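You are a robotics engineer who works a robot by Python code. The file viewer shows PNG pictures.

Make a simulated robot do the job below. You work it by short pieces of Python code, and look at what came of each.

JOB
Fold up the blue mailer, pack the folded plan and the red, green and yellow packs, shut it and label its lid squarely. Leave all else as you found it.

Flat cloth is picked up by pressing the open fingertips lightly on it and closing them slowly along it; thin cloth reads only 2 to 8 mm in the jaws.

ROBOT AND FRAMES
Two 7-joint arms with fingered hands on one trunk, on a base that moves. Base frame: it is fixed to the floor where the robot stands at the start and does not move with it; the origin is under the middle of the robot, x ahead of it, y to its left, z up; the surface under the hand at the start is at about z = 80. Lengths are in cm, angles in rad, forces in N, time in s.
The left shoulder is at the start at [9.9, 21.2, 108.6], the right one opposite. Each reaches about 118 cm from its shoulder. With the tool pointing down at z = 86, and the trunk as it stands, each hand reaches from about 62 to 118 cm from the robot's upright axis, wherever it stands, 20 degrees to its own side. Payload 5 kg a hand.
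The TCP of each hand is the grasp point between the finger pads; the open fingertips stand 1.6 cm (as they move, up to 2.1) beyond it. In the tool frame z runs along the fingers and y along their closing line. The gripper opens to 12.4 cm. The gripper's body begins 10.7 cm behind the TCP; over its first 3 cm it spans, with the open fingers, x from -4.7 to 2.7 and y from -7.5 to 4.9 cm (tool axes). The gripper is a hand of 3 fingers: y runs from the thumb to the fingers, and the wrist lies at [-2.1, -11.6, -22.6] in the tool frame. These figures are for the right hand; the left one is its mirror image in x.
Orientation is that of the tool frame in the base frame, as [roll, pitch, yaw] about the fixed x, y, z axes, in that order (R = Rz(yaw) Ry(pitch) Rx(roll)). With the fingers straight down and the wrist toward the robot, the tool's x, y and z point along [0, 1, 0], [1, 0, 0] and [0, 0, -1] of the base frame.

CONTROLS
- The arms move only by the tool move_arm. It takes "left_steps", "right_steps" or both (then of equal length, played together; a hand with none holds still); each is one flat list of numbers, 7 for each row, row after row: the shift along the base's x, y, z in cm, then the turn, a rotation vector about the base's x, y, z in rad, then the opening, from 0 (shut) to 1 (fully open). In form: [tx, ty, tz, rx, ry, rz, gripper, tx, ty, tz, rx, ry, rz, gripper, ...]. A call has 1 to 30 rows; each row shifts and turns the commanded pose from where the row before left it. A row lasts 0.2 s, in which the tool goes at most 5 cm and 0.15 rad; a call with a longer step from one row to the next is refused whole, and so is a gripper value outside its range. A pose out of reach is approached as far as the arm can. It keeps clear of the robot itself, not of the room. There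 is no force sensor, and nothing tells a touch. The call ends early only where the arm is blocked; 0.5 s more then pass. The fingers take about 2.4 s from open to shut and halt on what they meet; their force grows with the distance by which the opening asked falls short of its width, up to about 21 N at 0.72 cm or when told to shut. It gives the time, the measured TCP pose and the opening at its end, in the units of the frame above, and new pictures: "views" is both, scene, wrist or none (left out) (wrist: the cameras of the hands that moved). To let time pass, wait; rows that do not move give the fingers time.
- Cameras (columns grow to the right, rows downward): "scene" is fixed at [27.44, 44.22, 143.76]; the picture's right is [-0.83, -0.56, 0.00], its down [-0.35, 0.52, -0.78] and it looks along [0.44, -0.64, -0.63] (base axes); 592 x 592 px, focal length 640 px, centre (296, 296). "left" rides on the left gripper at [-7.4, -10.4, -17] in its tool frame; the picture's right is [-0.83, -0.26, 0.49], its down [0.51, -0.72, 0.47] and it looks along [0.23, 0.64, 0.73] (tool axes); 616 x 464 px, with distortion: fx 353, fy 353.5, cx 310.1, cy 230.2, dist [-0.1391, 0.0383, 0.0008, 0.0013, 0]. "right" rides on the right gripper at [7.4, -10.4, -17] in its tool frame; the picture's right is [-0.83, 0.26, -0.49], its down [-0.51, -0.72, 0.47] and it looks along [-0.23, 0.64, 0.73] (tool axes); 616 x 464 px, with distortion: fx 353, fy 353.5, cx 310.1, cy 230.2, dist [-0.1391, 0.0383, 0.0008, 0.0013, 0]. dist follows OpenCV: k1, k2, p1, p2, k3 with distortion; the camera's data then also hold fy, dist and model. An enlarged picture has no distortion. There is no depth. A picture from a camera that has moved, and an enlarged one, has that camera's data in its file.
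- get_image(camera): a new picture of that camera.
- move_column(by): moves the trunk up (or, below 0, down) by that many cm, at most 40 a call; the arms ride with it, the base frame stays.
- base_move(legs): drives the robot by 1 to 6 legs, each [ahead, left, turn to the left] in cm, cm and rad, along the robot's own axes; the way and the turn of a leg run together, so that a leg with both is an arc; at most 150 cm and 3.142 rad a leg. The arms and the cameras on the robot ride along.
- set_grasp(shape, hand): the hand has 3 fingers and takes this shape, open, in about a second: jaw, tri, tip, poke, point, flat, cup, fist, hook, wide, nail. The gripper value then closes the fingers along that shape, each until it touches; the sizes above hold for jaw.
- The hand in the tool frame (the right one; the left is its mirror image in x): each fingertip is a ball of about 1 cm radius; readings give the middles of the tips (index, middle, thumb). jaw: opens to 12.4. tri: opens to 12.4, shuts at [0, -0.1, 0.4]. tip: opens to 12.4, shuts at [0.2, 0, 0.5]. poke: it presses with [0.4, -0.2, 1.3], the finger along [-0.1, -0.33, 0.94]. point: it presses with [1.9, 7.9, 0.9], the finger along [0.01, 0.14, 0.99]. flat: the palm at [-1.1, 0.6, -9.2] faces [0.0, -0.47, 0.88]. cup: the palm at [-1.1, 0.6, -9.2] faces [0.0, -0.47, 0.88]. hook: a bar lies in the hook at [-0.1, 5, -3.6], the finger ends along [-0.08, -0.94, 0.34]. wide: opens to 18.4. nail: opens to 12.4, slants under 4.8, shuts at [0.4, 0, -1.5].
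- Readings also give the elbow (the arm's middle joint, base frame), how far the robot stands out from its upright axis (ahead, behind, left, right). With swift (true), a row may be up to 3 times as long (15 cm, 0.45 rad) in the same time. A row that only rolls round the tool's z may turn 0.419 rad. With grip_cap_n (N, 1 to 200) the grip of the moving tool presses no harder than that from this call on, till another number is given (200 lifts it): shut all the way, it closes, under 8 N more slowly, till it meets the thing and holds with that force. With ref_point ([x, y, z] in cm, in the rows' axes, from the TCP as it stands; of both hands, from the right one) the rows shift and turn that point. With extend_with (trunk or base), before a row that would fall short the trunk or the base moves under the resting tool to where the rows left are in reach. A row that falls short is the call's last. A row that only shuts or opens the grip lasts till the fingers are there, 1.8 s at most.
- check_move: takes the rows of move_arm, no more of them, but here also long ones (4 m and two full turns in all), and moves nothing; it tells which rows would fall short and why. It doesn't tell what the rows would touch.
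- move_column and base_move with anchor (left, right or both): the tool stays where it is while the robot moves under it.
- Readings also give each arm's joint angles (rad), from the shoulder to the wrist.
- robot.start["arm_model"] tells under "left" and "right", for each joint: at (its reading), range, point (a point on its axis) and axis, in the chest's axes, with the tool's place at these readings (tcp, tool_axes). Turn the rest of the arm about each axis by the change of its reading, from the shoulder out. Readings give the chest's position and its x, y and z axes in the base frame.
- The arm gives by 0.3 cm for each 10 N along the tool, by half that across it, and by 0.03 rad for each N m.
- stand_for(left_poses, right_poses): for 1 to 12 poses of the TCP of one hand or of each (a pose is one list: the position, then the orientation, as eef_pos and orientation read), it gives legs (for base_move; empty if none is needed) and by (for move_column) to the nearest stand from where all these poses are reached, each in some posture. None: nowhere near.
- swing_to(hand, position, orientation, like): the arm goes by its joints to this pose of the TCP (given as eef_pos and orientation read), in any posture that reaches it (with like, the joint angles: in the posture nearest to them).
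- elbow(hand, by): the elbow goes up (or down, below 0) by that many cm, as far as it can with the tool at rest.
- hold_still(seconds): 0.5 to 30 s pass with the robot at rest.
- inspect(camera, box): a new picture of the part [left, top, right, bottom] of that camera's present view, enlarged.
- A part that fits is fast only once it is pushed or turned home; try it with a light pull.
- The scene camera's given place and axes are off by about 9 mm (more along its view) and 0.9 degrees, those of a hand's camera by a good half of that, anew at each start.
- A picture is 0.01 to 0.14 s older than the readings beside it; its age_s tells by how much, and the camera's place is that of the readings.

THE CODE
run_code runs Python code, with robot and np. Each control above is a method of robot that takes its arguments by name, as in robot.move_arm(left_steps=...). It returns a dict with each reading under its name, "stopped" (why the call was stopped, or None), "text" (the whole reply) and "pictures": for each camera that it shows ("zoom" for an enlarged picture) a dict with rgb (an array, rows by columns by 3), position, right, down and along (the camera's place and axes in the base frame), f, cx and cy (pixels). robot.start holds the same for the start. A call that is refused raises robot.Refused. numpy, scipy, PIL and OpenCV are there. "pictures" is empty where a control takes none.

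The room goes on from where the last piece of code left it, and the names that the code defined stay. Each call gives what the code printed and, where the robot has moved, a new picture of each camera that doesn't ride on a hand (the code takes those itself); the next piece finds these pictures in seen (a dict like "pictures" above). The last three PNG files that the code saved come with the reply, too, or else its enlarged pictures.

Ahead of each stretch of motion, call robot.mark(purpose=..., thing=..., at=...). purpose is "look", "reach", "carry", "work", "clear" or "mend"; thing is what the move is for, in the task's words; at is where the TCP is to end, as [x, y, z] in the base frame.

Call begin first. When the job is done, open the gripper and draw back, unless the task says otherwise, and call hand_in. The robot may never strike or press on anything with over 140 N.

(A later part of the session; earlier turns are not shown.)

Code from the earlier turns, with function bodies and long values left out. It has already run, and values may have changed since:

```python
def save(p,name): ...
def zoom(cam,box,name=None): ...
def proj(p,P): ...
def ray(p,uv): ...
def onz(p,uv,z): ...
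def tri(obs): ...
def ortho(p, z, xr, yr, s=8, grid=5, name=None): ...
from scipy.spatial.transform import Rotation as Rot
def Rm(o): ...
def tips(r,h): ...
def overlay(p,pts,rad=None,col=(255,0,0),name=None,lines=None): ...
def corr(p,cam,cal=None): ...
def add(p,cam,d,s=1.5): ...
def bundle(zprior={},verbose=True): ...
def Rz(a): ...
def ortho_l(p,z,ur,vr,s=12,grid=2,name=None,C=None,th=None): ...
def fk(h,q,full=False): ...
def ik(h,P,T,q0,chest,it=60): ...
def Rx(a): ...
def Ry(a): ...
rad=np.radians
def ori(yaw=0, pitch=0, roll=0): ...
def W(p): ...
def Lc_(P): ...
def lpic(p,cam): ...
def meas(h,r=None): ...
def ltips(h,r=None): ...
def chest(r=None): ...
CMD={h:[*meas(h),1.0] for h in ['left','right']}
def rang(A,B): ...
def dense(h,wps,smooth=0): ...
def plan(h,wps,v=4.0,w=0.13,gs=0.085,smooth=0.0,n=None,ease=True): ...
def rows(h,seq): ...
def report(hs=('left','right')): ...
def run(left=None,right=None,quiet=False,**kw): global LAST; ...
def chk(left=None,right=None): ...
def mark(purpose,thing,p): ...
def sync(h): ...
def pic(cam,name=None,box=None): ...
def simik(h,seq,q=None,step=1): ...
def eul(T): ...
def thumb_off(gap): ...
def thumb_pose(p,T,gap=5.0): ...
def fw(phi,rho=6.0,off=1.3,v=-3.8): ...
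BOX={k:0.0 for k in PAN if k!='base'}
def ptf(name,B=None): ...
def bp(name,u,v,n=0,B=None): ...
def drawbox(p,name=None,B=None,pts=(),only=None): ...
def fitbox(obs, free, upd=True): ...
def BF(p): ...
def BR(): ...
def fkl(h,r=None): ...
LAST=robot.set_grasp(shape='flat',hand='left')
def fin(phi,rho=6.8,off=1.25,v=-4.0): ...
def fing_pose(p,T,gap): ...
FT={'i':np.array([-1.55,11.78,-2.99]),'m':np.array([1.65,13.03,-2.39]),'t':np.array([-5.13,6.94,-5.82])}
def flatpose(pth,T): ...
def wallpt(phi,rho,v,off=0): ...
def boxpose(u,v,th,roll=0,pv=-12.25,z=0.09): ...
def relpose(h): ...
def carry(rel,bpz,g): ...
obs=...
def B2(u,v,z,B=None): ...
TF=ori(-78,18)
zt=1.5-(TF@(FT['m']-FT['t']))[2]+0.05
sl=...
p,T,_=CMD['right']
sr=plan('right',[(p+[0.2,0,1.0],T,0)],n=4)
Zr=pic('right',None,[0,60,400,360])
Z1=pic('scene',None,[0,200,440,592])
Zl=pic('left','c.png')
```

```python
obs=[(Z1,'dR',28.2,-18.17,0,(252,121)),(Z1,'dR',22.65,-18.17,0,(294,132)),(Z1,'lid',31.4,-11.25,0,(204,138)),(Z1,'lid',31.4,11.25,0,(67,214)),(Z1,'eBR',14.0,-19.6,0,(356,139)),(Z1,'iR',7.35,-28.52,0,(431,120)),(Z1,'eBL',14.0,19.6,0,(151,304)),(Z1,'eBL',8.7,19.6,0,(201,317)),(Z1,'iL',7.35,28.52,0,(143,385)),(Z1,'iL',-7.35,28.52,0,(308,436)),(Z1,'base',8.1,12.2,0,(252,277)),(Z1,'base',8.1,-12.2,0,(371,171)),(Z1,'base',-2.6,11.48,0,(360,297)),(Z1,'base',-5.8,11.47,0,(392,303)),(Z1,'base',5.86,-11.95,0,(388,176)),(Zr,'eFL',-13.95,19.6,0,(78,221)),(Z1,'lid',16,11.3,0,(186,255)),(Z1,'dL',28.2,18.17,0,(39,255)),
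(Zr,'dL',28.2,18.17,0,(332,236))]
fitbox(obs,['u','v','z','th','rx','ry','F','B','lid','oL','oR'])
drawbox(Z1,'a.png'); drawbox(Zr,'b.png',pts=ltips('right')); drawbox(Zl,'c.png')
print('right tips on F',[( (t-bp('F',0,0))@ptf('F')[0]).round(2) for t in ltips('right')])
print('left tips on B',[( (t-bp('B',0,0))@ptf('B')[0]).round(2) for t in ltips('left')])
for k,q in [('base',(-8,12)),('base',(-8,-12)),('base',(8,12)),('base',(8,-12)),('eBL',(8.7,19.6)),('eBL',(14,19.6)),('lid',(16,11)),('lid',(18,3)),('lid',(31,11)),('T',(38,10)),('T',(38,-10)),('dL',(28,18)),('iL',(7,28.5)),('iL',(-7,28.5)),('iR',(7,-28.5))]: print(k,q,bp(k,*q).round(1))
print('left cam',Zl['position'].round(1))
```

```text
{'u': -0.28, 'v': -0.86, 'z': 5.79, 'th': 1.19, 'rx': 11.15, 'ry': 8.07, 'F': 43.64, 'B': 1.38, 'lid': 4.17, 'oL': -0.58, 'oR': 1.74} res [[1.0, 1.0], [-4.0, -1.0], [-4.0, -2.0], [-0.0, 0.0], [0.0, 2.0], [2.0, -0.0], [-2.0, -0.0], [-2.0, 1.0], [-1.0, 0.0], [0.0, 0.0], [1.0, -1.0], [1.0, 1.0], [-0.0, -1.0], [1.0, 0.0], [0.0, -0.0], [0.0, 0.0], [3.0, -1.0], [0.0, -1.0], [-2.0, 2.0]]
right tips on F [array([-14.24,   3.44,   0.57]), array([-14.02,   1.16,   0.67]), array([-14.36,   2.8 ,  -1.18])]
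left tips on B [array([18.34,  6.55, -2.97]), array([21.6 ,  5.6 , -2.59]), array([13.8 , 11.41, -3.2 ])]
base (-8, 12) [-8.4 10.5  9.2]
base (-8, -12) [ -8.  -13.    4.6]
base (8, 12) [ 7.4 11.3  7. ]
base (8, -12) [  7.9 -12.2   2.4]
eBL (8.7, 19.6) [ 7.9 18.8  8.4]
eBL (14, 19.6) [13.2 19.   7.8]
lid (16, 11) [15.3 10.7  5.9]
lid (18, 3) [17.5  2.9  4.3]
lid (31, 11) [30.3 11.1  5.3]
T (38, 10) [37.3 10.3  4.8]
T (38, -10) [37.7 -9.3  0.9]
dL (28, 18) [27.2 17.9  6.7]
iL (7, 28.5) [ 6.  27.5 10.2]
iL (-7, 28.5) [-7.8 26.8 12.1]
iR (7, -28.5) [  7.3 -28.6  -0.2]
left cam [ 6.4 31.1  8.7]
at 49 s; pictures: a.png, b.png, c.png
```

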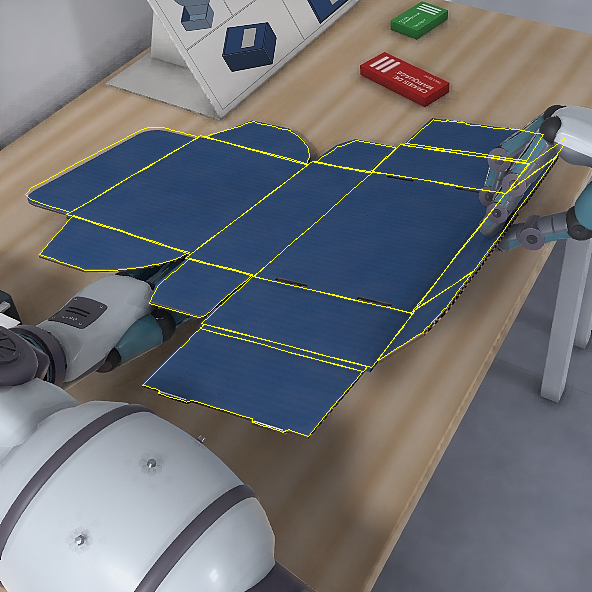

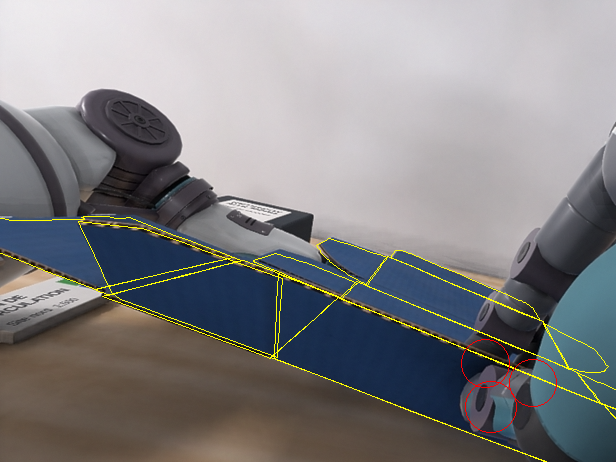

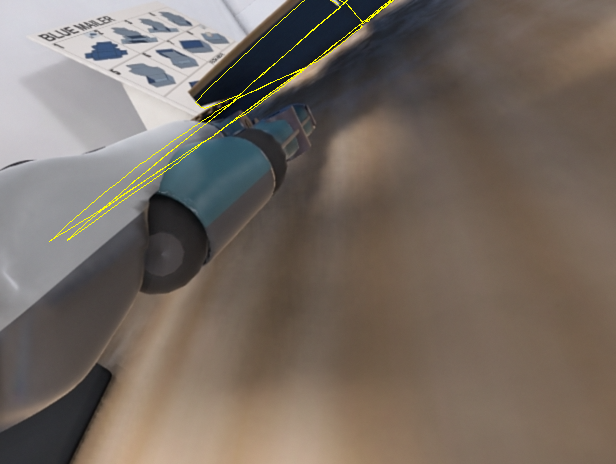

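```python
TP=ori(0,38)
Pd=np.array([-12.3,2.9,5.2])
sr=plan('right',[(Pd,TP,0)],v=1.6,w=0.07)
mark('carry','blue mailer',Pd); run(None,sr)
sr=[(Pd,TP,0.2)]
mark('reach','blue mailer base',[-3,6,5.5])
run(None,sr,quiet=True)
TH_R=ori(0,24)
sr=plan('right',[(Pd+[-2.2,0,2.6],TP,0.25),(Pd+[-1.5,0.8,5.0],ori(0,34),0.12),([-7,4.5,9.5],ori(0,28),0),([-2.6,6,5.8],TH_R,0)],v=2.5,smooth=0.7)
run(None,sr)
Zr=pic('right','b.png'); Z1=pic('scene','a.png',[0,180,440,592]); Zl=pic('left','c.png')
```

```text
right tcp [-12.36   3.05   5.35] err [-0.06  0.15  0.15] rot [ 0.002 -0.003 -0.001] gap 0.0 tips [[-12.03, 3.72, 5.12], [-11.96, 1.4, 5.22], [-13.53, 3.1, 4.13]] q [1.862, 0.543, -1.604, 2.374, -0.103, -1.831, 1.576]
right tcp [-2.53  5.94  5.89] err [ 0.07 -0.06  0.09] rot [ 0.005 -0.005 -0.003] gap 0.43 tips [[-1.87, 6.9, 5.7], [-2.31, 4.33, 5.87], [-3.82, 6.02, 5.1]] q [1.902, 0.478, -1.414, 2.093, 0.272, -1.648, 1.452]
at 56 s; pictures: scene, b.png, a.png, c.png
```

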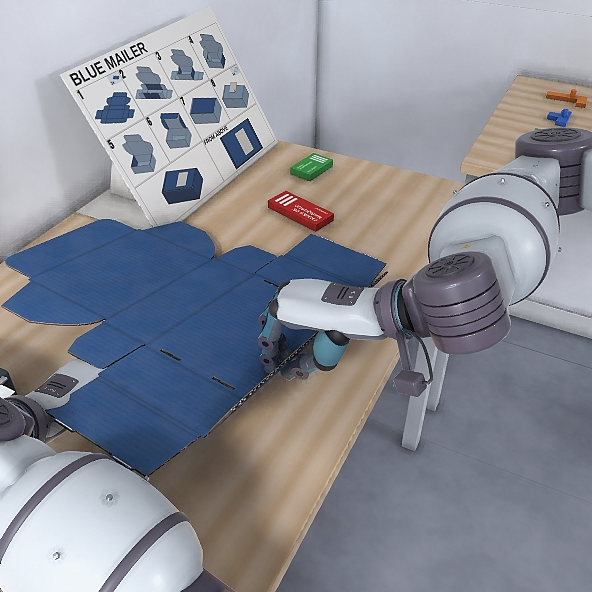

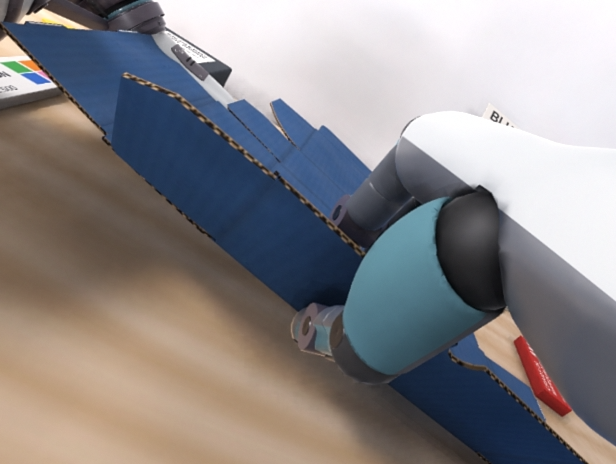

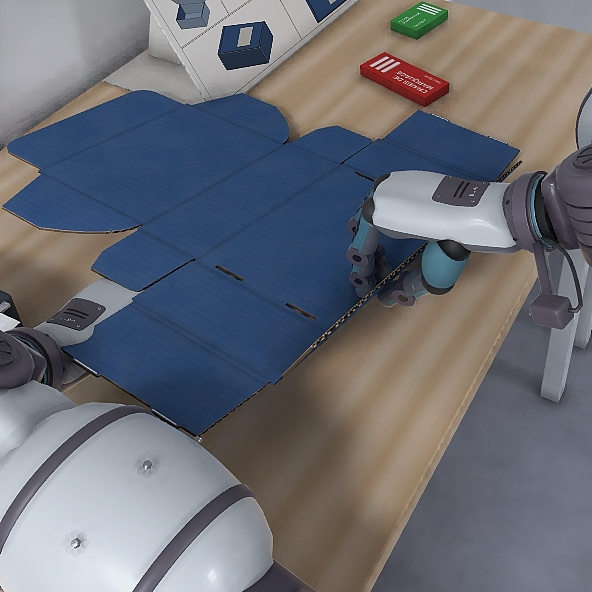

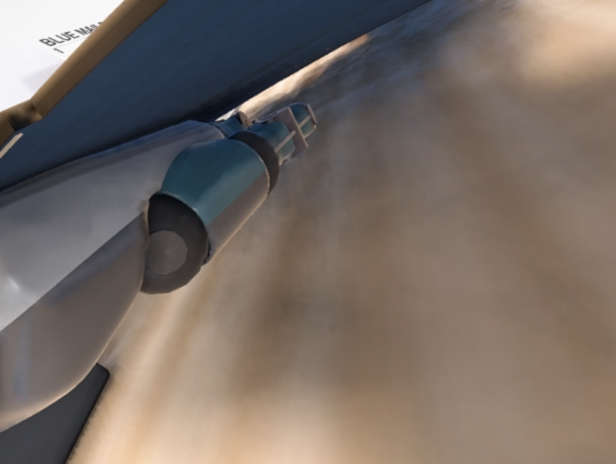

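```python
BOX.update(u=8,v=2,z=5,th=-5,rx=14,ry=0,F=60)
obs=[(Z1,'dR',28.2,-18.17,0,(241,93)),(Z1,'dR',22.65,-18.17,0,(278,108)),(Z1,'lid',31.4,-11.25,0,(186,104)),(Z1,'lid',31.4,11.25,0,(39,172)),(Z1,'eBR',14.0,-19.6,0,(337,125)),(Z1,'iR',7.35,-28.52,0,(418,110)),(Z1,'iR',-7.35,-28.52,0,(520,150)),(Z1,'eBL',14.0,19.6,0,(91,269)),(Z1,'eBL',8.7,19.6,0,(136,291)),(Z1,'iL',7.35,28.52,0,(61,348)),(Z1,'iL',-7.35,28.52,0,(198,437)),(Z1,'base',8.1,12.2,0,(195,259)),(Z1,'base',8.1,-12.2,0,(341,163)),(Z1,'base',-2.6,11.48,0,(289,303)),(Z1,'base',-5.8,11.47,0,(319,318)),(Zr,'eFL',-13.95,19.6,0,(124,73)),(Z1,'lid',16,11.3,0,(139,227)),(Z1,'dL',28.2,18.17,0,(3,206)),
(Zr,'dL',28.2,18.17,0,(279,99)),(Zr,'eBL',14.0,19.6,0,(242,100))]
fitbox(obs,['u','v','z','th','rx','ry','F','B','lid','oL','oR'])
drawbox(Z1,'a.png'); drawbox(Zr,'b.png',pts=ltips('right'))
print('right tips on F',[( (t-bp('F',0,0))@ptf('F')[0]).round(2) for t in ltips('right')])
print('left tips on B',[( (t-bp('B',0,0))@ptf('B')[0]).round(2) for t in ltips('left')])
for k,q in [('base',(-8,12)),('base',(-8,-12)),('base',(8,12)),('base',(8,-12)),('eBL',(8.7,19.6)),('lid',(16,11)),('T',(38,10)),('T',(38,-10)),('dR',(28,-18)),('dL',(28,18)),('iL',(7,28.5)),('iL',(-7,28.5)),('iR',(7,-28.5)),('iR',(-7,-28.5))]: print(k,q,bp(k,*q).round(1))
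pic('scene','c.png',[40,0,300,260])
```

```text
{'u': 5.17, 'v': 0.09, 'z': 3.7, 'th': -5.27, 'rx': 10.0, 'ry': -2.69, 'F': 64.85, 'B': -1.53, 'lid': -0.4, 'oL': 1.89, 'oR': 5.19} res [[1.0, 1.0], [-2.0, -0.0], [1.0, -0.0], [-1.0, -2.0], [-0.0, 1.0], [1.0, -0.0], [0.0, 1.0], [-0.0, 0.0], [-3.0, 2.0], [0.0, -0.0], [1.0, 0.0], [1.0, -1.0], [1.0, 0.0], [0.0, -1.0], [-2.0, -1.0], [0.0, 0.0], [4.0, -4.0], [-1.0, 1.0], [-1.0, -0.0], [-2.0, 0.0]]
right tips on F [array([-9.1 ,  6.39,  0.82]), array([-9.75,  3.86,  0.93]), array([-9.61,  5.24, -1.02])]
left tips on B [array([11.41,  7.64, -3.49]), array([14.73,  7.19, -4.07]), array([ 6.44, 12.02, -2.96])]
base (-8, 12) [-1.7 12.7  5.4]
base (-8, -12) [ -3.9 -10.9   1.2]
base (8, 12) [14.2 11.1  6.2]
base (8, -12) [ 12.  -12.5   2. ]
eBL (8.7, 19.6) [15.6 18.4  7.5]
lid (16, 11) [22.1  9.3  6.1]
T (38, 10) [43.9  6.3  6.3]
T (38, -10) [ 42.1 -13.4   2.8]
dR (28, -18) [ 31.4 -20.3   1.3]
dL (28, 18) [34.7 15.   7.5]
iL (7, 28.5) [14.7 27.2  9.5]
iL (-7, 28.5) [ 0.8 28.6  8.9]
iR (7, -28.5) [  9.5 -28.7   0.5]
iR (-7, -28.5) [ -4.4 -27.3  -0.1]
at 56 s; pictures: a.png, b.png, c.png
```

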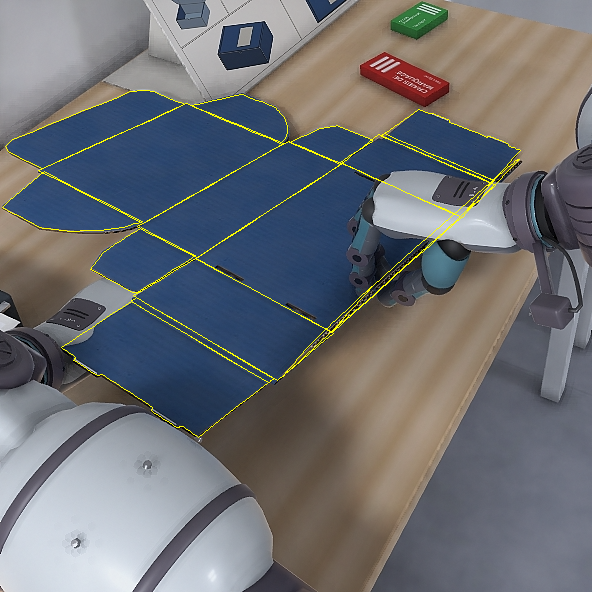

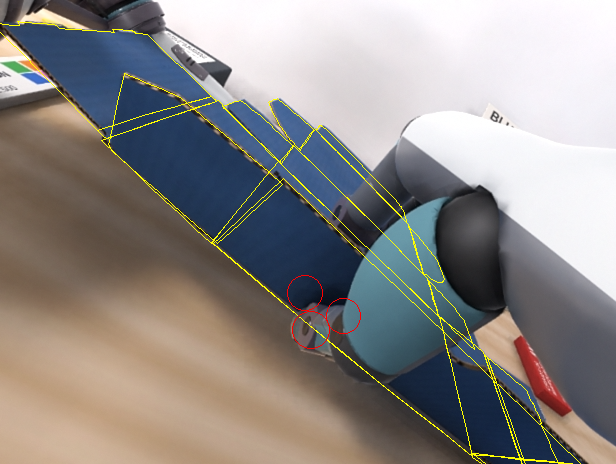

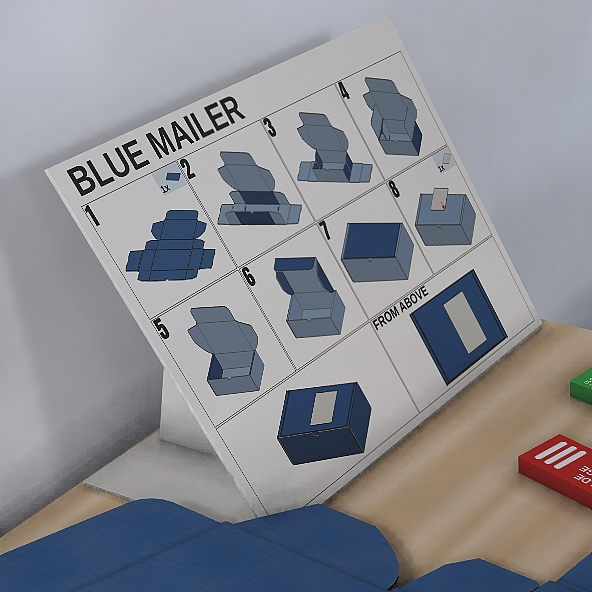

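```python
sr=plan('right',[([-6,5.3,5.8],ori(0,18),0),([-9.0,4.6,4.8],ori(0,10),0),([-9.1,4.3,2.2],ori(0,2),0)],v=1.3,w=0.07,smooth=0.6)
mark('mend','blue mailer',sr[-1][0]); chk(None,sr)
run(None,sr)
Zr=pic('right','b.png'); Z1=pic('scene','a.png',[0,160,440,592]); Zl=pic('left','c.png')
```

```text
every row is in reach
right fingertips at the last pose, as now bent (base frame): [[55.2, -2.9, 81.9], [55.2, -5.4, 82.1], [53.3, -3.9, 82.0]]
right tcp [-9.06  4.34  2.32] err [0.04 0.04 0.12] rot [ 0.007 -0.013 -0.003] gap 0.04 tips [[-8.72, 5.03, 1.97], [-8.83, 2.83, 2.09], [-10.66, 4.28, 1.85]] q [1.859, 0.496, -1.302, 2.103, 0.654, -1.73, 1.403]
at 58 s; pictures: scene, b.png, a.png, c.png
```

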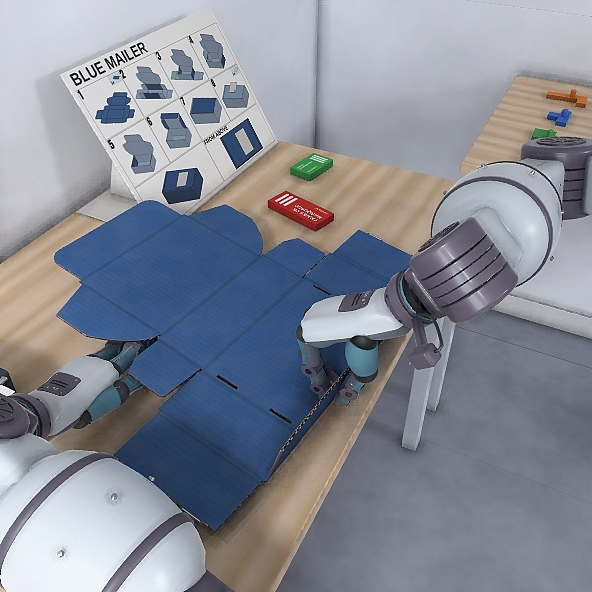

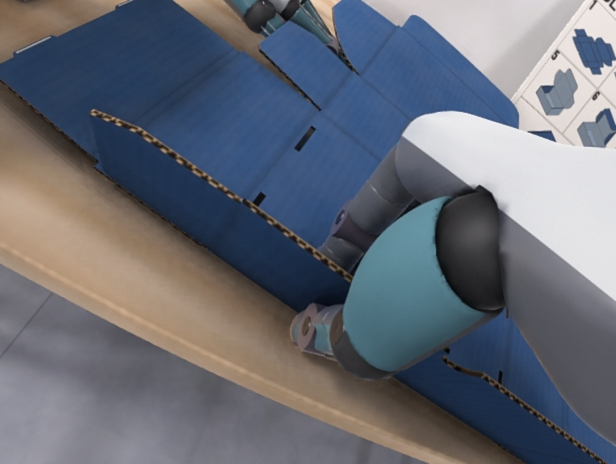

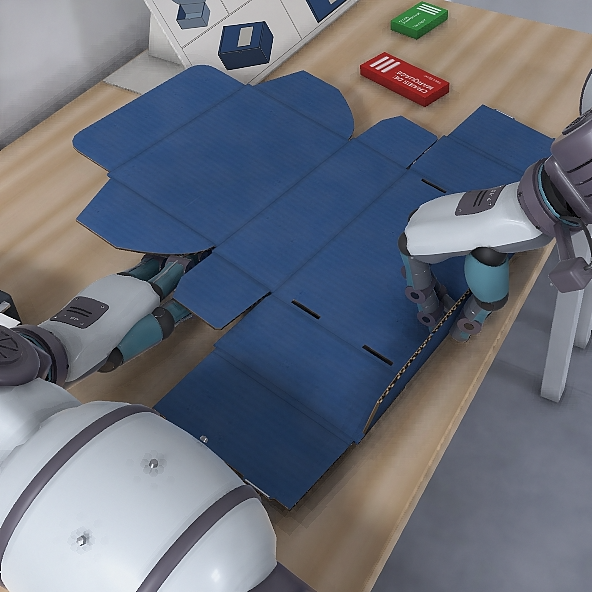

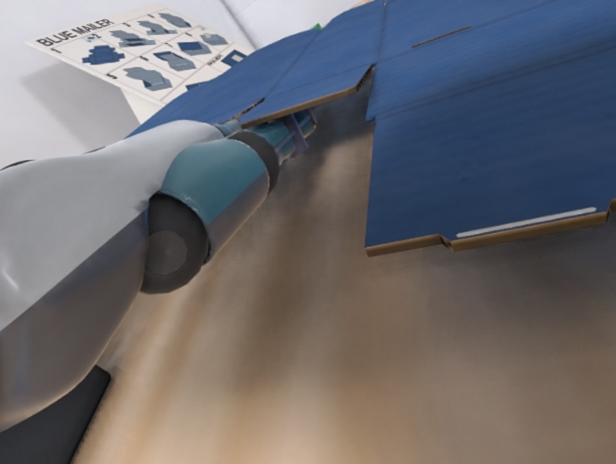

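```python
BOX.update(u=-1,v=-1,z=2,th=-8,rx=0,ry=-12,F=80,oR=0,oL=0)
obs=[(Z1,'dR',28.2,-18.17,0,(303,70)),(Z1,'dR',22.65,-18.17,0,(339,91)),(Z1,'lid',31.4,-11.25,0,(246,85)),(Z1,'lid',31.4,11.25,0,(106,173)),(Z1,'eBR',14.0,-19.6,0,(401,115)),(Z1,'iR',7.35,-28.52,0,(482,104)),(Z1,'eBL',14.0,19.6,0,(172,296)),(Z1,'eBL',8.7,19.6,0,(218,327)),(Z1,'iL',7.35,28.52,0,(152,410)),(Z1,'iL',-7.35,28.52,0,(289,507)),(Z1,'base',8.1,12.2,0,(271,292)),(Z1,'base',8.1,-12.2,0,(407,168)),(Z1,'base',-2.6,11.48,0,(366,345)),(Z1,'base',-5.8,11.47,0,(394,361)),(Zr,'eFL',-13.95,19.6,0,(92,111)),(Z1,'lid',16,11.3,0,(215,246)),(Z1,'dL',28.2,18.17,0,(75,218)),
(Zr,'eBL',8.7,19.6,0,(259,47)),(Zr,'base',8.1,12.2,0,(319,107)),(Zl,'iL',7.35,28.52,0,(365,248)),(Zl,'eBL',14.0,19.6,0,(239,122))]
fitbox(obs,['u','v','z','th','rx','ry','F','B','lid','oL','oR'])
drawbox(Z1,'a.png',pts=ltips('left')); drawbox(Zr,'b.png',pts=ltips('right'))
def where():
    print('right tips in base',[( (t-bp('base',0,0))@ptf('base')[0]).round(2) for t in ltips('right')])
    print('left tips in base',[( (t-bp('base',0,0))@ptf('base')[0]).round(2) for t in ltips('left')])
where()
print('left tips on B',[( (t-bp('B',0,0))@ptf('B')[0]).round(2) for t in ltips('left')])
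for k,q in [('base',(-8,12)),('base',(-8,-12)),('base',(8,12)),('base',(8,-12)),('T',(38,10)),('T',(38,-10)),('dR',(28,-18)),('iL',(7,28.5)),('iL',(-7,28.5)),('iR',(7,-28.5)),('iR',(-7,-28.5))]: print(k,q,bp(k,*q).round(1))
```

```text
{'u': -1.94, 'v': -1.89, 'z': 1.44, 'th': -6.08, 'rx': 3.27, 'ry': -9.24, 'F': 83.44, 'B': 8.67, 'lid': -12.49, 'oL': -0.15, 'oR': 5.25} res [[-0.0, 3.0], [-1.0, -1.0], [2.0, 0.0], [1.0, -2.0], [0.0, -1.0], [0.0, 0.0], [-1.0, -0.0], [-4.0, 4.0], [0.0, -5.0], [2.0, 2.0], [0.0, -3.0], [-0.0, 2.0], [-0.0, -2.0], [0.0, 0.0], [-0.0, -0.0], [2.0, -10.0], [0.0, -0.0], [-4.0, -1.0], [2.0, 1.0], [1.0, -0.0], [-2.0, 3.0]]
right tips in base [array([-7.35,  6.19,  1.37]), array([-7.19,  4.  ,  1.59]), array([-9.19,  5.23,  1.6 ])]
left tips in base [array([18.05, 10.83, -3.11]), array([21.09, 10.61, -4.64]), array([13.1 , 15.09, -1.37])]
left tips on B [array([17.49, 10.83, -4.59]), array([20.26, 10.61, -6.56]), array([12.86, 15.09, -2.13])]
base (-8, 12) [-8.5 10.9  0.8]
base (-8, -12) [-11.1 -12.9  -0.5]
base (8, 12) [7.2 9.1 3.4]
base (8, -12) [  4.6 -14.7   2. ]
T (38, 10) [36.3  3.7  7.8]
T (38, -10) [ 34.2 -16.1   6.7]
dR (28, -18) [ 23.4 -22.9   5.3]
iL (7, 28.5) [ 7.9 25.6  4.1]
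iL (-7, 28.5) [-5.8 27.2  1.9]
iR (7, -28.5) [  1.7 -31.    2.4]
iR (-7, -28.5) [-12.1 -29.4   0.2]
at 58 s; pictures: a.png, b.png
```

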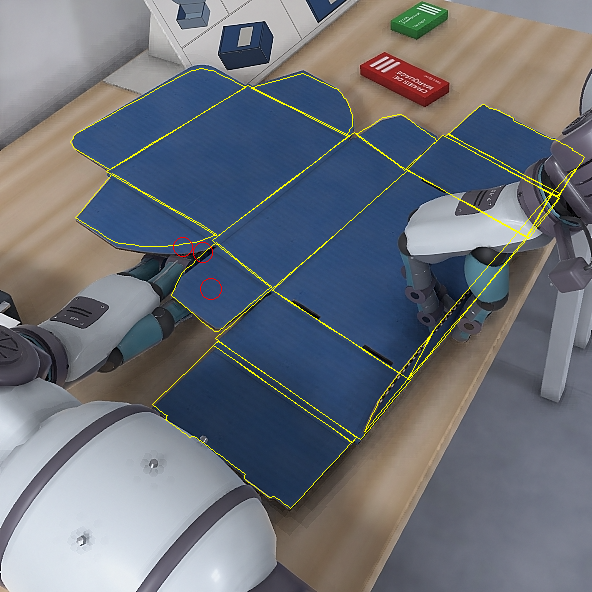

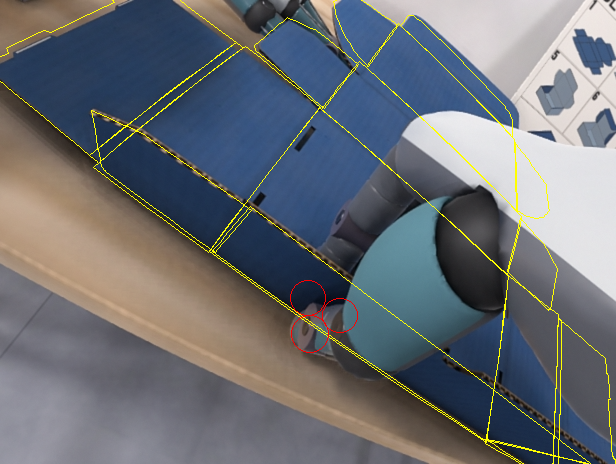

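```python
sr=plan('right',[([-9.1,4.3,1.55],ori(0,-2),0)],n=2)
TF=ori(-82,18)
sl=[tuple(CMD['left'])]+plan('left',[flatpose(B2(14.2,9.3,zt+0.2),TF)],v=1.5,w=0.05)
mark('reach','blue mailer back wall',sl[-1][0])
run(sl,sr)
Zr=pic('right',None); Z1=pic('scene',None,[0,160,440,592]); Zl=pic('left',None)
save(Z1,'a.png'); save(Zr,'b.png'); save(Zl,'c.png')
```

```text
left tcp [17.27 11.39 -4.42] err [-0.31  0.08  0.13] rot [0.    0.004 0.002] gap 11.9 tips [[17.16, 0.88, 2.22], [20.4, 0.18, 1.3], [12.86, 5.96, 3.28]] q [1.672, 0.319, -0.531, 0.855, 1.532, -1.442, -1.237]
right tcp [-9.2   4.36  1.82] err [-0.1   0.06  0.27] rot [-0.005 -0.008 -0.003] gap 0.03 tips [[-8.8, 5.13, 1.4], [-9.18, 2.87, 1.71], [-10.84, 4.73, 1.49]] q [1.857, 0.483, -1.283, 2.065, 0.726, -1.744, 1.377]
at 60 s; pictures: scene, a.png, b.png, c.png
```

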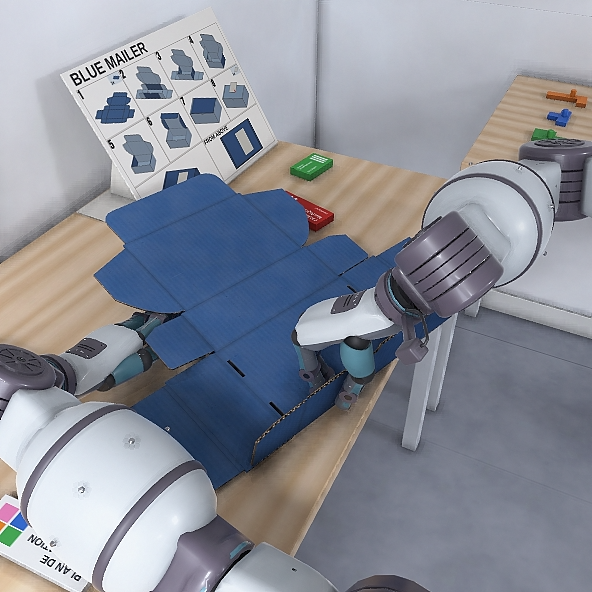

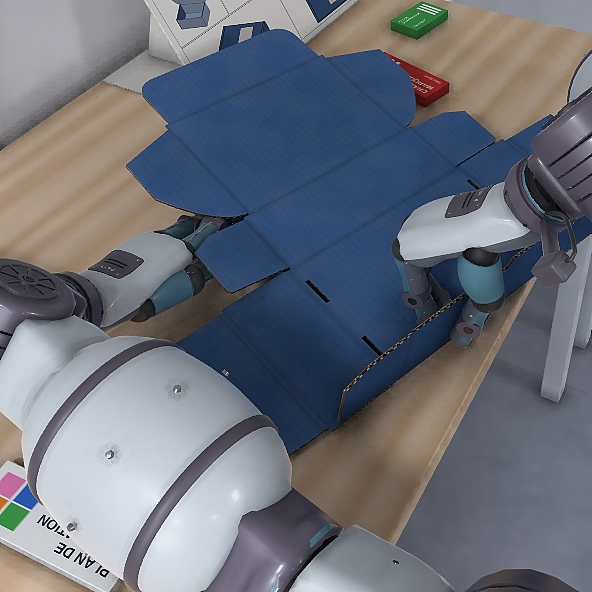

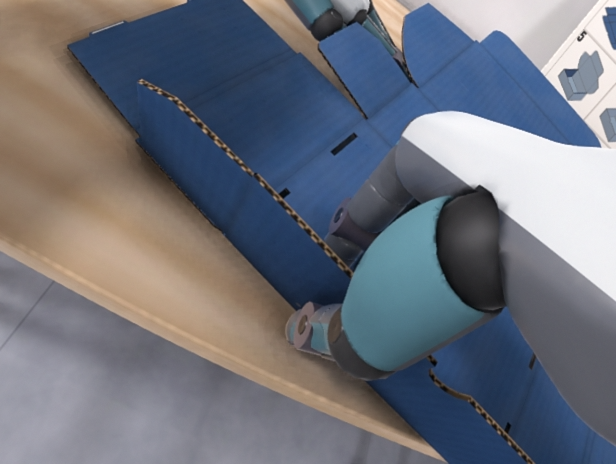

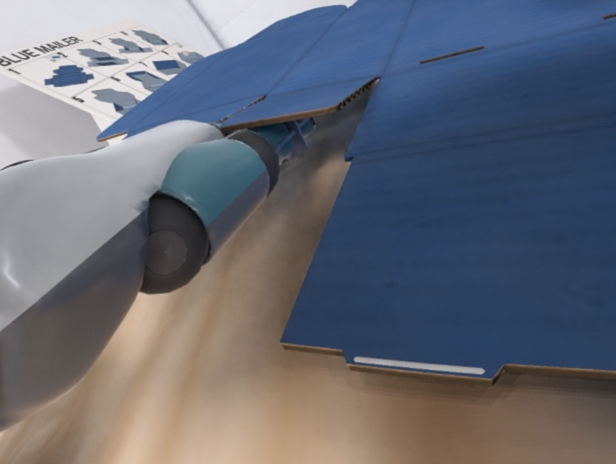

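```python
BOX.update(u=-2,v=-4,th=-20,rx=0,ry=-12,oR=0,oL=0,B=5,lid=-4)
obs=[(Z1,'dR',28.2,-18.17,0,(381,50)),(Z1,'lid',31.4,-11.25,0,(321,55)),(Z1,'lid',31.4,11.25,0,(165,125)),(Z1,'eBR',14.0,-19.6,0,(465,111)),(Z1,'eBR',8.7,-19.6,0,(495,139)),(Z1,'eBL',14.0,19.6,0,(196,253)),(Z1,'eBL',8.7,19.6,0,(228,291)),(Z1,'base',8.1,12.2,0,(289,268)),(Z1,'base',8.1,-12.2,0,(456,166)),(Z1,'base',-2.6,11.48,0,(365,335)),(Z1,'base',5.83,11.5,0,(309,280)),(Zr,'eFL',-13.95,19.6,0,(140,81)),(Z1,'eFL',-13.95,19.6,0,(342,391)),(Z1,'lid',16,11.3,0,(248,214)),(Z1,'dL',28.2,18.17,0,(126,163)),(Z1,'dL',22.65,18.17,0,(155,198)),
(Zr,'eBL',8.7,19.6,0,(319,42)),(Zr,'base',8.1,12.2,0,(367,118)),(Zl,'iL',7.35,28.52,0,(281,342)),(Zr,'iL',-7.35,28.52,0,(67,45)),(Zl,'eBL',14.0,19.6,0,(222,126)),(Zl,'base',8.1,12.2,0,(380,77)),(Zr,'dL',28.2,18.17,0,(428,3)),(Zr,'lid',16,11.3,0,(416,86))]
fitbox(obs,['u','v','z','th','rx','ry','F','B','lid','eBL','dL'])
drawbox(Z1,'a.png',pts=ltips('left')); where()
print('left tips on B',[( (t-bp('B',0,0))@ptf('B')[0]).round(2) for t in ltips('left')])
for k,q in [('base',(-8,12)),('base',(-8,-12)),('base',(8,12)),('base',(8,-12)),('T',(38,10)),('T',(38,-10)),('dR',(28,-18)),('iL',(7,28.5)),('iL',(-7,28.5)),('iR',(7,-28.5)),('iR',(-7,-28.5))]: print(k,q,bp(k,*q).round(1))
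pic('scene','b.png',[100,280,210,390]); pic('right','c.png',[280,0,440,120])
```

```text
{'u': -3.92, 'v': -3.31, 'z': 1.24, 'th': -19.22, 'rx': 1.29, 'ry': -10.87, 'F': 90.2, 'B': 4.61, 'lid': -2.82, 'eBL': 11.5, 'dL': 2.5} res [[-2.0, 1.0], [1.0, 0.0], [1.0, -2.0], [-0.0, 1.0], [0.0, 0.0], [-1.0, -2.0], [-1.0, -2.0], [1.0, -1.0], [1.0, 1.0], [1.0, -0.0], [1.0, -2.0], [1.0, 1.0], [3.0, -2.0], [2.0, -3.0], [0.0, 1.0], [1.0, -1.0], [-0.0, -0.0], [-1.0, 1.0], [0.0, 7.0], [-3.0, 0.0], [-4.0, 2.0], [-1.0, -2.0], [-0.0, 0.0], [3.0, 2.0]]
right tips in base [array([-7.25,  6.36,  1.41]), array([-6.8 ,  4.11,  1.69]), array([-8.99,  5.32,  1.86])]
left tips in base [array([18.33, 10.91, -2.77]), array([21.38, 11.29, -4.3 ]), array([12.89, 14.31, -0.72])]
left tips on B [array([18.08, 10.91, -3.59]), array([21.01, 11.29, -5.36]), array([12.83, 14.31, -1.12])]
base (-8, 12) [-7.4 10.6  0. ]
base (-8, -12) [-15.3 -12.   -0.5]
base (8, 12) [7.4 5.4 3. ]
base (8, -12) [ -0.5 -17.3   2.5]
T (38, 10) [34.3 -6.2  9.9]
T (38, -10) [ 27.7 -25.1   9.5]
dR (28, -18) [ 15.9 -29.4   7.1]
iL (7, 28.5) [11.9 21.3  3.2]
iL (-7, 28.5) [-1.  25.9  0.6]
iR (7, -28.5) [ -6.8 -32.5   1.9]
iR (-7, -28.5) [-19.8 -27.9  -0.7]
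at 60 s; pictures: a.png, b.png, c.png
```

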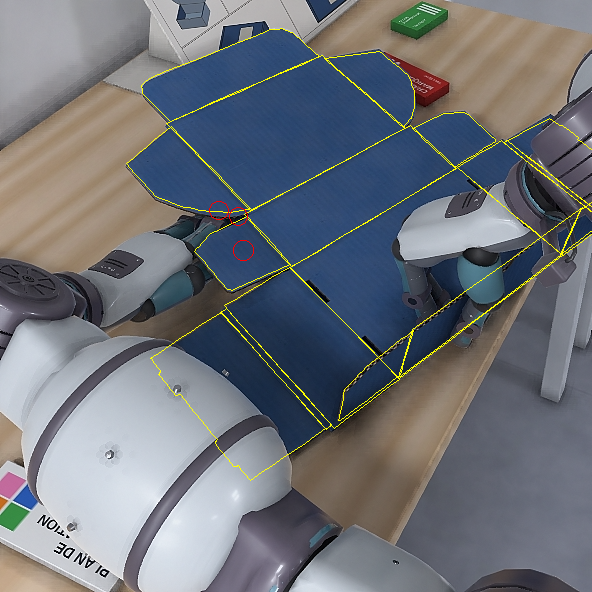

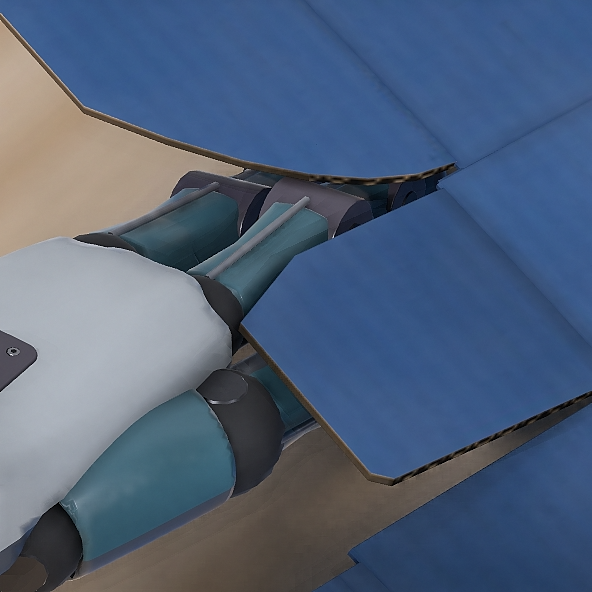

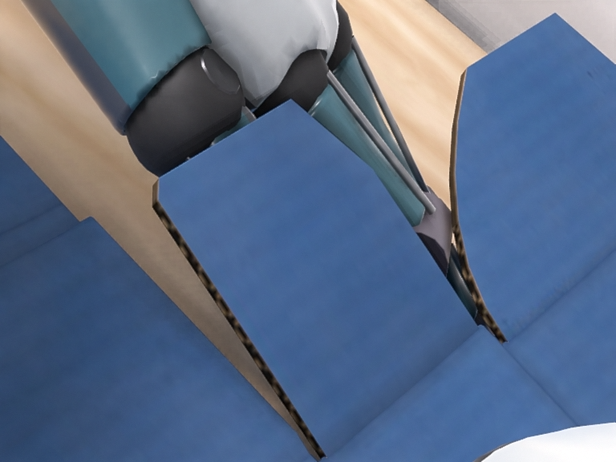

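```python
piv=np.array([-9.3,4.5,0]); t0=CMD['left'][0]+CMD['left'][1]@FT['t']
wp=[flatpose(piv+Rz(rad(a))@(t0-piv),TF) for a in (6,12,17)]
sl=plan('left',wp,v=1.6,smooth=0.5)
n=len(sl)
sr=[(np.array([-9.1,4.3,1.8]),ori(0,-4),0)]*n+[(np.array([-9.0,4.3,1.3]),ori(0,-7),0),(np.array([-8.9,4.3,0.9]),ori(0,-9),0)]
mark('mend','blue mailer',sl[-1][0])
run(sl,sr)
Zr=pic('right',None); Z1=pic('scene',None,[0,160,440,592]); Zl=pic('left',None)
save(Z1,'a.png'); save(Zr,'b.png'); save(Zl,'c.png')
```

```text
left tcp [16.01 17.83 -4.45] err [-0.2  0.   0.1] rot [0.008 0.    0.004] gap 0.0 tips [[15.85, 7.41, 1.94], [19.13, 6.57, 1.2], [11.58, 12.32, 3.19]] q [1.648, 0.405, -0.515, 0.89, 1.573, -1.484, -1.269]
right tcp [-8.96  4.24  1.83] err [-0.06 -0.06  0.93] rot [ 0.01  -0.013 -0.006] gap 0.05 tips [[-8.9, 5.09, 1.51], [-8.91, 2.8, 1.64], [-10.71, 4.31, 1.63]] q [1.85, 0.473, -1.239, 1.993, 0.843, -1.74, 1.332]
at 63 s; pictures: scene, a.png, b.png, c.png
```

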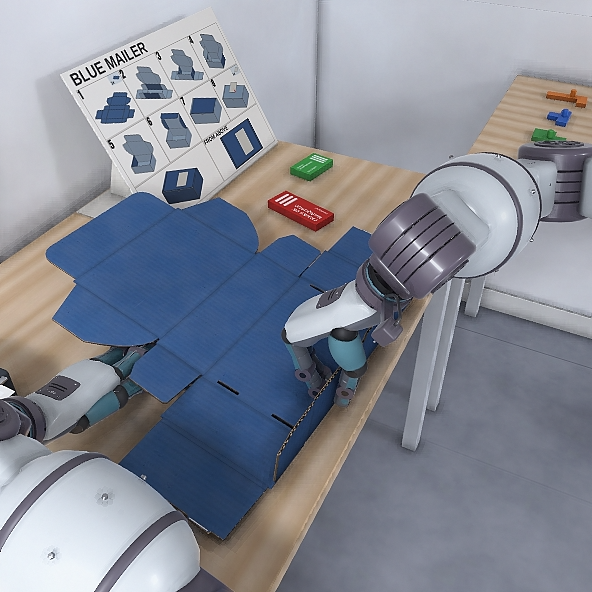

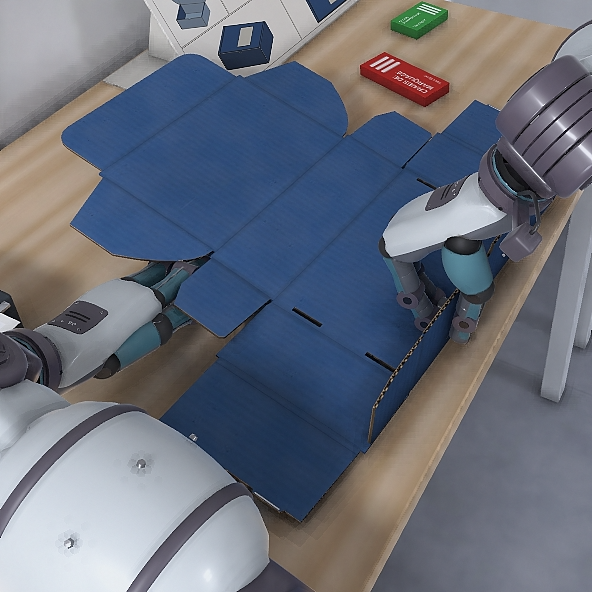

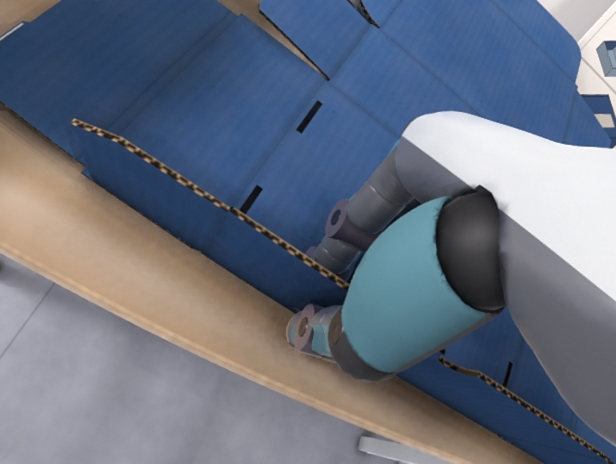

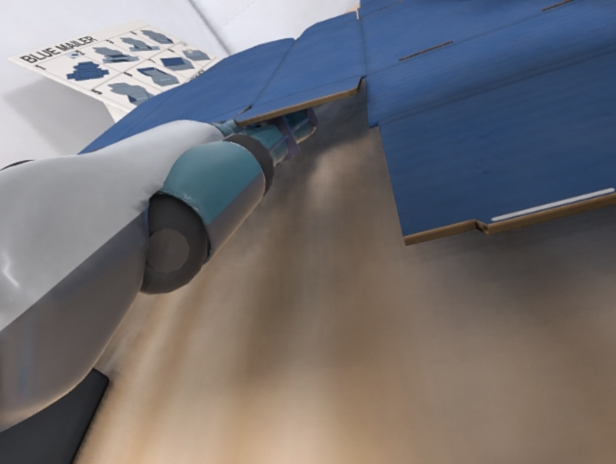

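```python
print(LAST['left_fingertips'])
BOX.update(u=-1.6,v=-1.4,th=-3,rx=0,ry=-10,z=1.4)
obs=[(Z1,'dR',28.2,-18.17,0,(295,61)),(Z1,'lid',31.4,-11.25,0,(237,76)),(Z1,'lid',31.4,11.25,0,(99,173)),(Z1,'eBR',14.0,-19.6,0,(394,111)),(Z1,'eBR',8.7,-19.6,0,(431,133)),(Z1,'eBL',14.0,19.6,0,(174,301)),(Z1,'eBL',8.7,19.6,0,(220,336)),(Z1,'base',8.1,12.2,0,(271,300)),(Z1,'base',8.1,-12.2,0,(402,167)),(Z1,'base',-2.6,11.48,0,(368,352)),(Z1,'base',5.83,11.5,0,(296,308)),(Zr,'eFL',-13.95,19.6,0,(73,121)),(Z1,'eFL',-13.95,19.6,0,(373,408)),(Z1,'lid',16,11.3,0,(214,252)),(Z1,'dL',28.2,18.17,0,(70,223)),(Z1,'iL',-7.35,28.52,0,(302,520)),(Z1,'iR',7.35,-28.52,0,(475,99)),
(Zr,'base',8.1,12.2,0,(329,79)),(Zl,'iL',7.35,28.52,0,(403,237)),(Zl,'eBL',14.0,19.6,0,(233,120)),(Zr,'lid',16,11.3,0,(378,26))]
fitbox(obs,['u','v','z','th','rx','ry','F','B','lid','eBL','dL']); where()
t0=CMD['left'][0]+CMD['left'][1]@FT['t']
TF=ori(-85,17)
sl=plan('left',[flatpose(t0+[0,-0.6,0.7],CMD['left'][1]),flatpose(B2(14.0,9.3,4.2),TF)],v=1.3,w=0.05,smooth=0.4)
mark('reach','blue mailer back wall',sl[-1][0])
run(sl,None); report(['right']); print(LAST['left_fingertips'])
Zr=pic('right',None); Z1=pic('scene',None,[0,140,440,580]); Zl=pic('left',None)
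drawbox(Z1,'a.png',pts=ltips('left')); drawbox(Zr,'b.png'); save(Zl,'c.png')
```

```text
[[-1.64, 11.74, -2.99], [1.49, 12.75, -1.89], [-5.16, 6.9, -5.84]]
{'u': -2.07, 'v': -1.55, 'z': 1.5, 'th': -4.44, 'rx': 1.28, 'ry': -12.02, 'F': 96.76, 'B': 0.18, 'lid': 0.57, 'eBL': 9.45, 'dL': 0.54} res [[-1.0, 3.0], [2.0, 0.0], [-0.0, -2.0], [0.0, 2.0], [-0.0, 0.0], [-2.0, 0.0], [-2.0, -3.0], [1.0, -5.0], [1.0, -1.0], [1.0, -2.0], [-0.0, -5.0], [-0.0, 0.0], [1.0, -2.0], [0.0, -4.0], [-1.0, 0.0], [-1.0, 4.0], [-1.0, 6.0], [3.0, -3.0], [5.0, 2.0], [-1.0, 1.0], [5.0, 1.0]]
right tips in base [array([-7.19,  6.09,  1.41]), array([-6.98,  3.81,  1.55]), array([-8.86,  5.18,  1.9 ])]
left tips in base [array([16.84, 10.33, -3.37]), array([19.95,  9.73, -4.78]), array([12.55, 14.92, -1.28])]
left tcp [17.01 12.07 -3.28] err [-0.28  0.07  0.11] rot [-0.006 -0.002 -0.002] gap 0.0 tips [[16.31, 1.51, 3.26], [19.47, 0.63, 2.32], [12.27, 6.8, 4.34]] q [1.702, 0.319, -0.539, 0.824, 1.546, -1.494, -1.281]
right tcp [-8.77  4.12  1.76] err [ 0.13 -0.18  0.86] rot [-0.001 -0.014 -0.015] gap 0.08 tips [[-8.68, 5.1, 1.51], [-8.79, 2.66, 1.66], [-10.69, 4.56, 1.59]] q [1.854, 0.468, -1.243, 1.99, 0.84, -1.756, 1.339]
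[[-1.59, 11.94, -3.13], [1.49, 12.75, -1.89], [-5.16, 6.9, -5.84]]
at 64 s; pictures: scene, a.png, b.png, c.png
```

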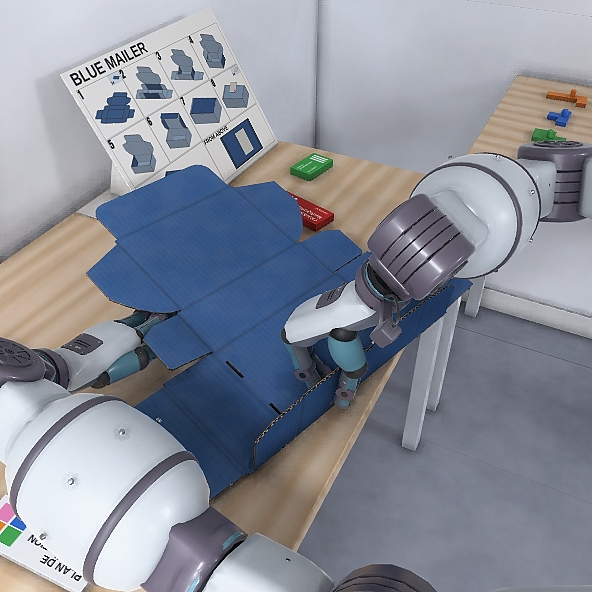

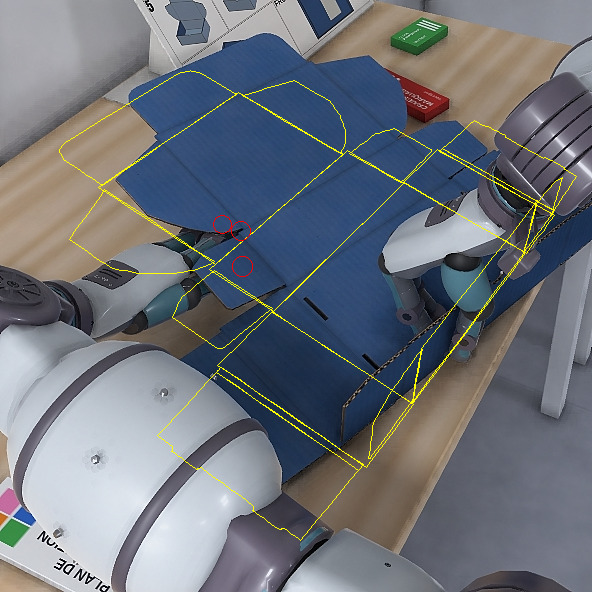

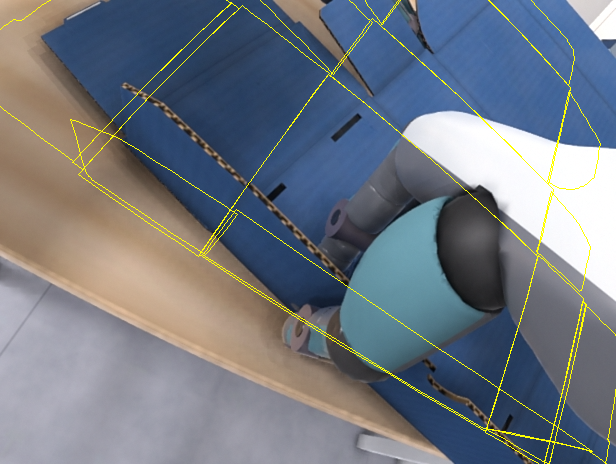

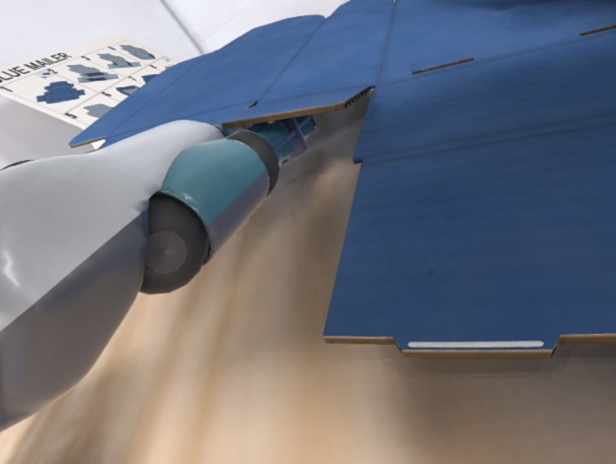

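```python
def ori_s(yaw,pitch,sup):
    d=Rz(rad(yaw))@np.array([1.,0,0]); return Rot.from_rotvec(-d*rad(sup)).as_matrix()@ori(yaw,pitch)
TF2=ori_s(-79,30,8)
print({k:(TF2@(v-FT['t'])).round(1) for k,v in FT.items()},'wrist',(TF2@(np.array([2.1,-11.6,-22.6])-FT['t'])).round(1),'cam',(TF2@(np.array([-7.4,-10.4,-17])-FT['t'])).round(1))
t0=CMD['left'][0]+CMD['left'][1]@FT['t']; piv=np.array([-9.3,4.5,0])
def arcpt(a,z,r):
    d=(t0-piv); d[2]=0; d/=np.linalg.norm(d); return piv+Rz(rad(a))@d*r+[0,0,z]
wp=[flatpose(arcpt(6,5.6,21.8),ori_s(-83,21,3)),flatpose(arcpt(12,6.7,21.8),ori_s(-81,26,6)),flatpose(arcpt(18,7.5,21.7),TF2)]
sl=plan('left',wp,v=1.6,w=0.06,smooth=0.5); n=len(sl)
simik('left',sl,step=10)
sr=[(np.array([-9.1,4.3,1.9]),ori(0,-5),0)]+[(np.array([-9.3,4.3,2.05]),ori(0,min(2,-5+2*i)),0) for i in range(1,n)]
mark('mend','blue mailer',sl[-1][0]); chk(sl,sr)
run(sl,sr)
Zr=pic('right',None); Z1=pic('scene',None,[0,110,440,550]); Zl=pic('left',None)
save(Z1,'a.png'); save(Zr,'b.png'); save(Zl,'c.png')
```

```text
{'i': array([ 4.5, -4.8, -0.5]), 'm': array([ 7.9, -5.6, -0.9]), 't': array([0., 0., 0.])} wrist [ 3.1 25.5  4.2] cam [-6.  19.8  1.3]
0 [17.1 12.3 -3.2] [ 1.72  0.34 -0.61  0.81  1.61 -1.47 -1.28] 0.0 0.0 elbow [-26.  35.  10.]
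6 [13.8 17.  -1.6] [ 1.6   0.45 -0.51  0.94  1.82 -1.43 -1.16] 0.0 0.0 elbow [-30.  41.   6.]
every row is in reach
left fingertips at the last pose, as now bent (base frame): [[78.2, 3.2, 87.3], [81.4, 2.9, 86.2], [73.0, 7.5, 87.6]]
right fingertips at the last pose, as now bent (base frame): [[54.6, -2.9, 81.8], [54.8, -5.4, 82.0], [52.7, -3.7, 81.7]]
left tcp [13.86 17.15 -1.63] err [0.04 0.18 0.01] rot [ 0.001 -0.002  0.002] gap 0.0 tips [[15.13, 8.39, 7.02], [18.33, 7.73, 6.09], [10.58, 13.38, 7.5]] q [1.569, 0.421, -0.403, 0.956, 1.723, -1.48, -1.141]
right tcp [-9.33  4.34  2.23] err [-0.03  0.04  0.18] rot [ 0.002 -0.004  0.001] gap 0.15 tips [[-9.19, 5.22, 2.0], [-9.15, 2.82, 2.03], [-11.0, 4.49, 1.74]] q [1.859, 0.499, -1.304, 2.107, 0.661, -1.728, 1.401]
at 67 s; pictures: scene, a.png, b.png, c.png
```

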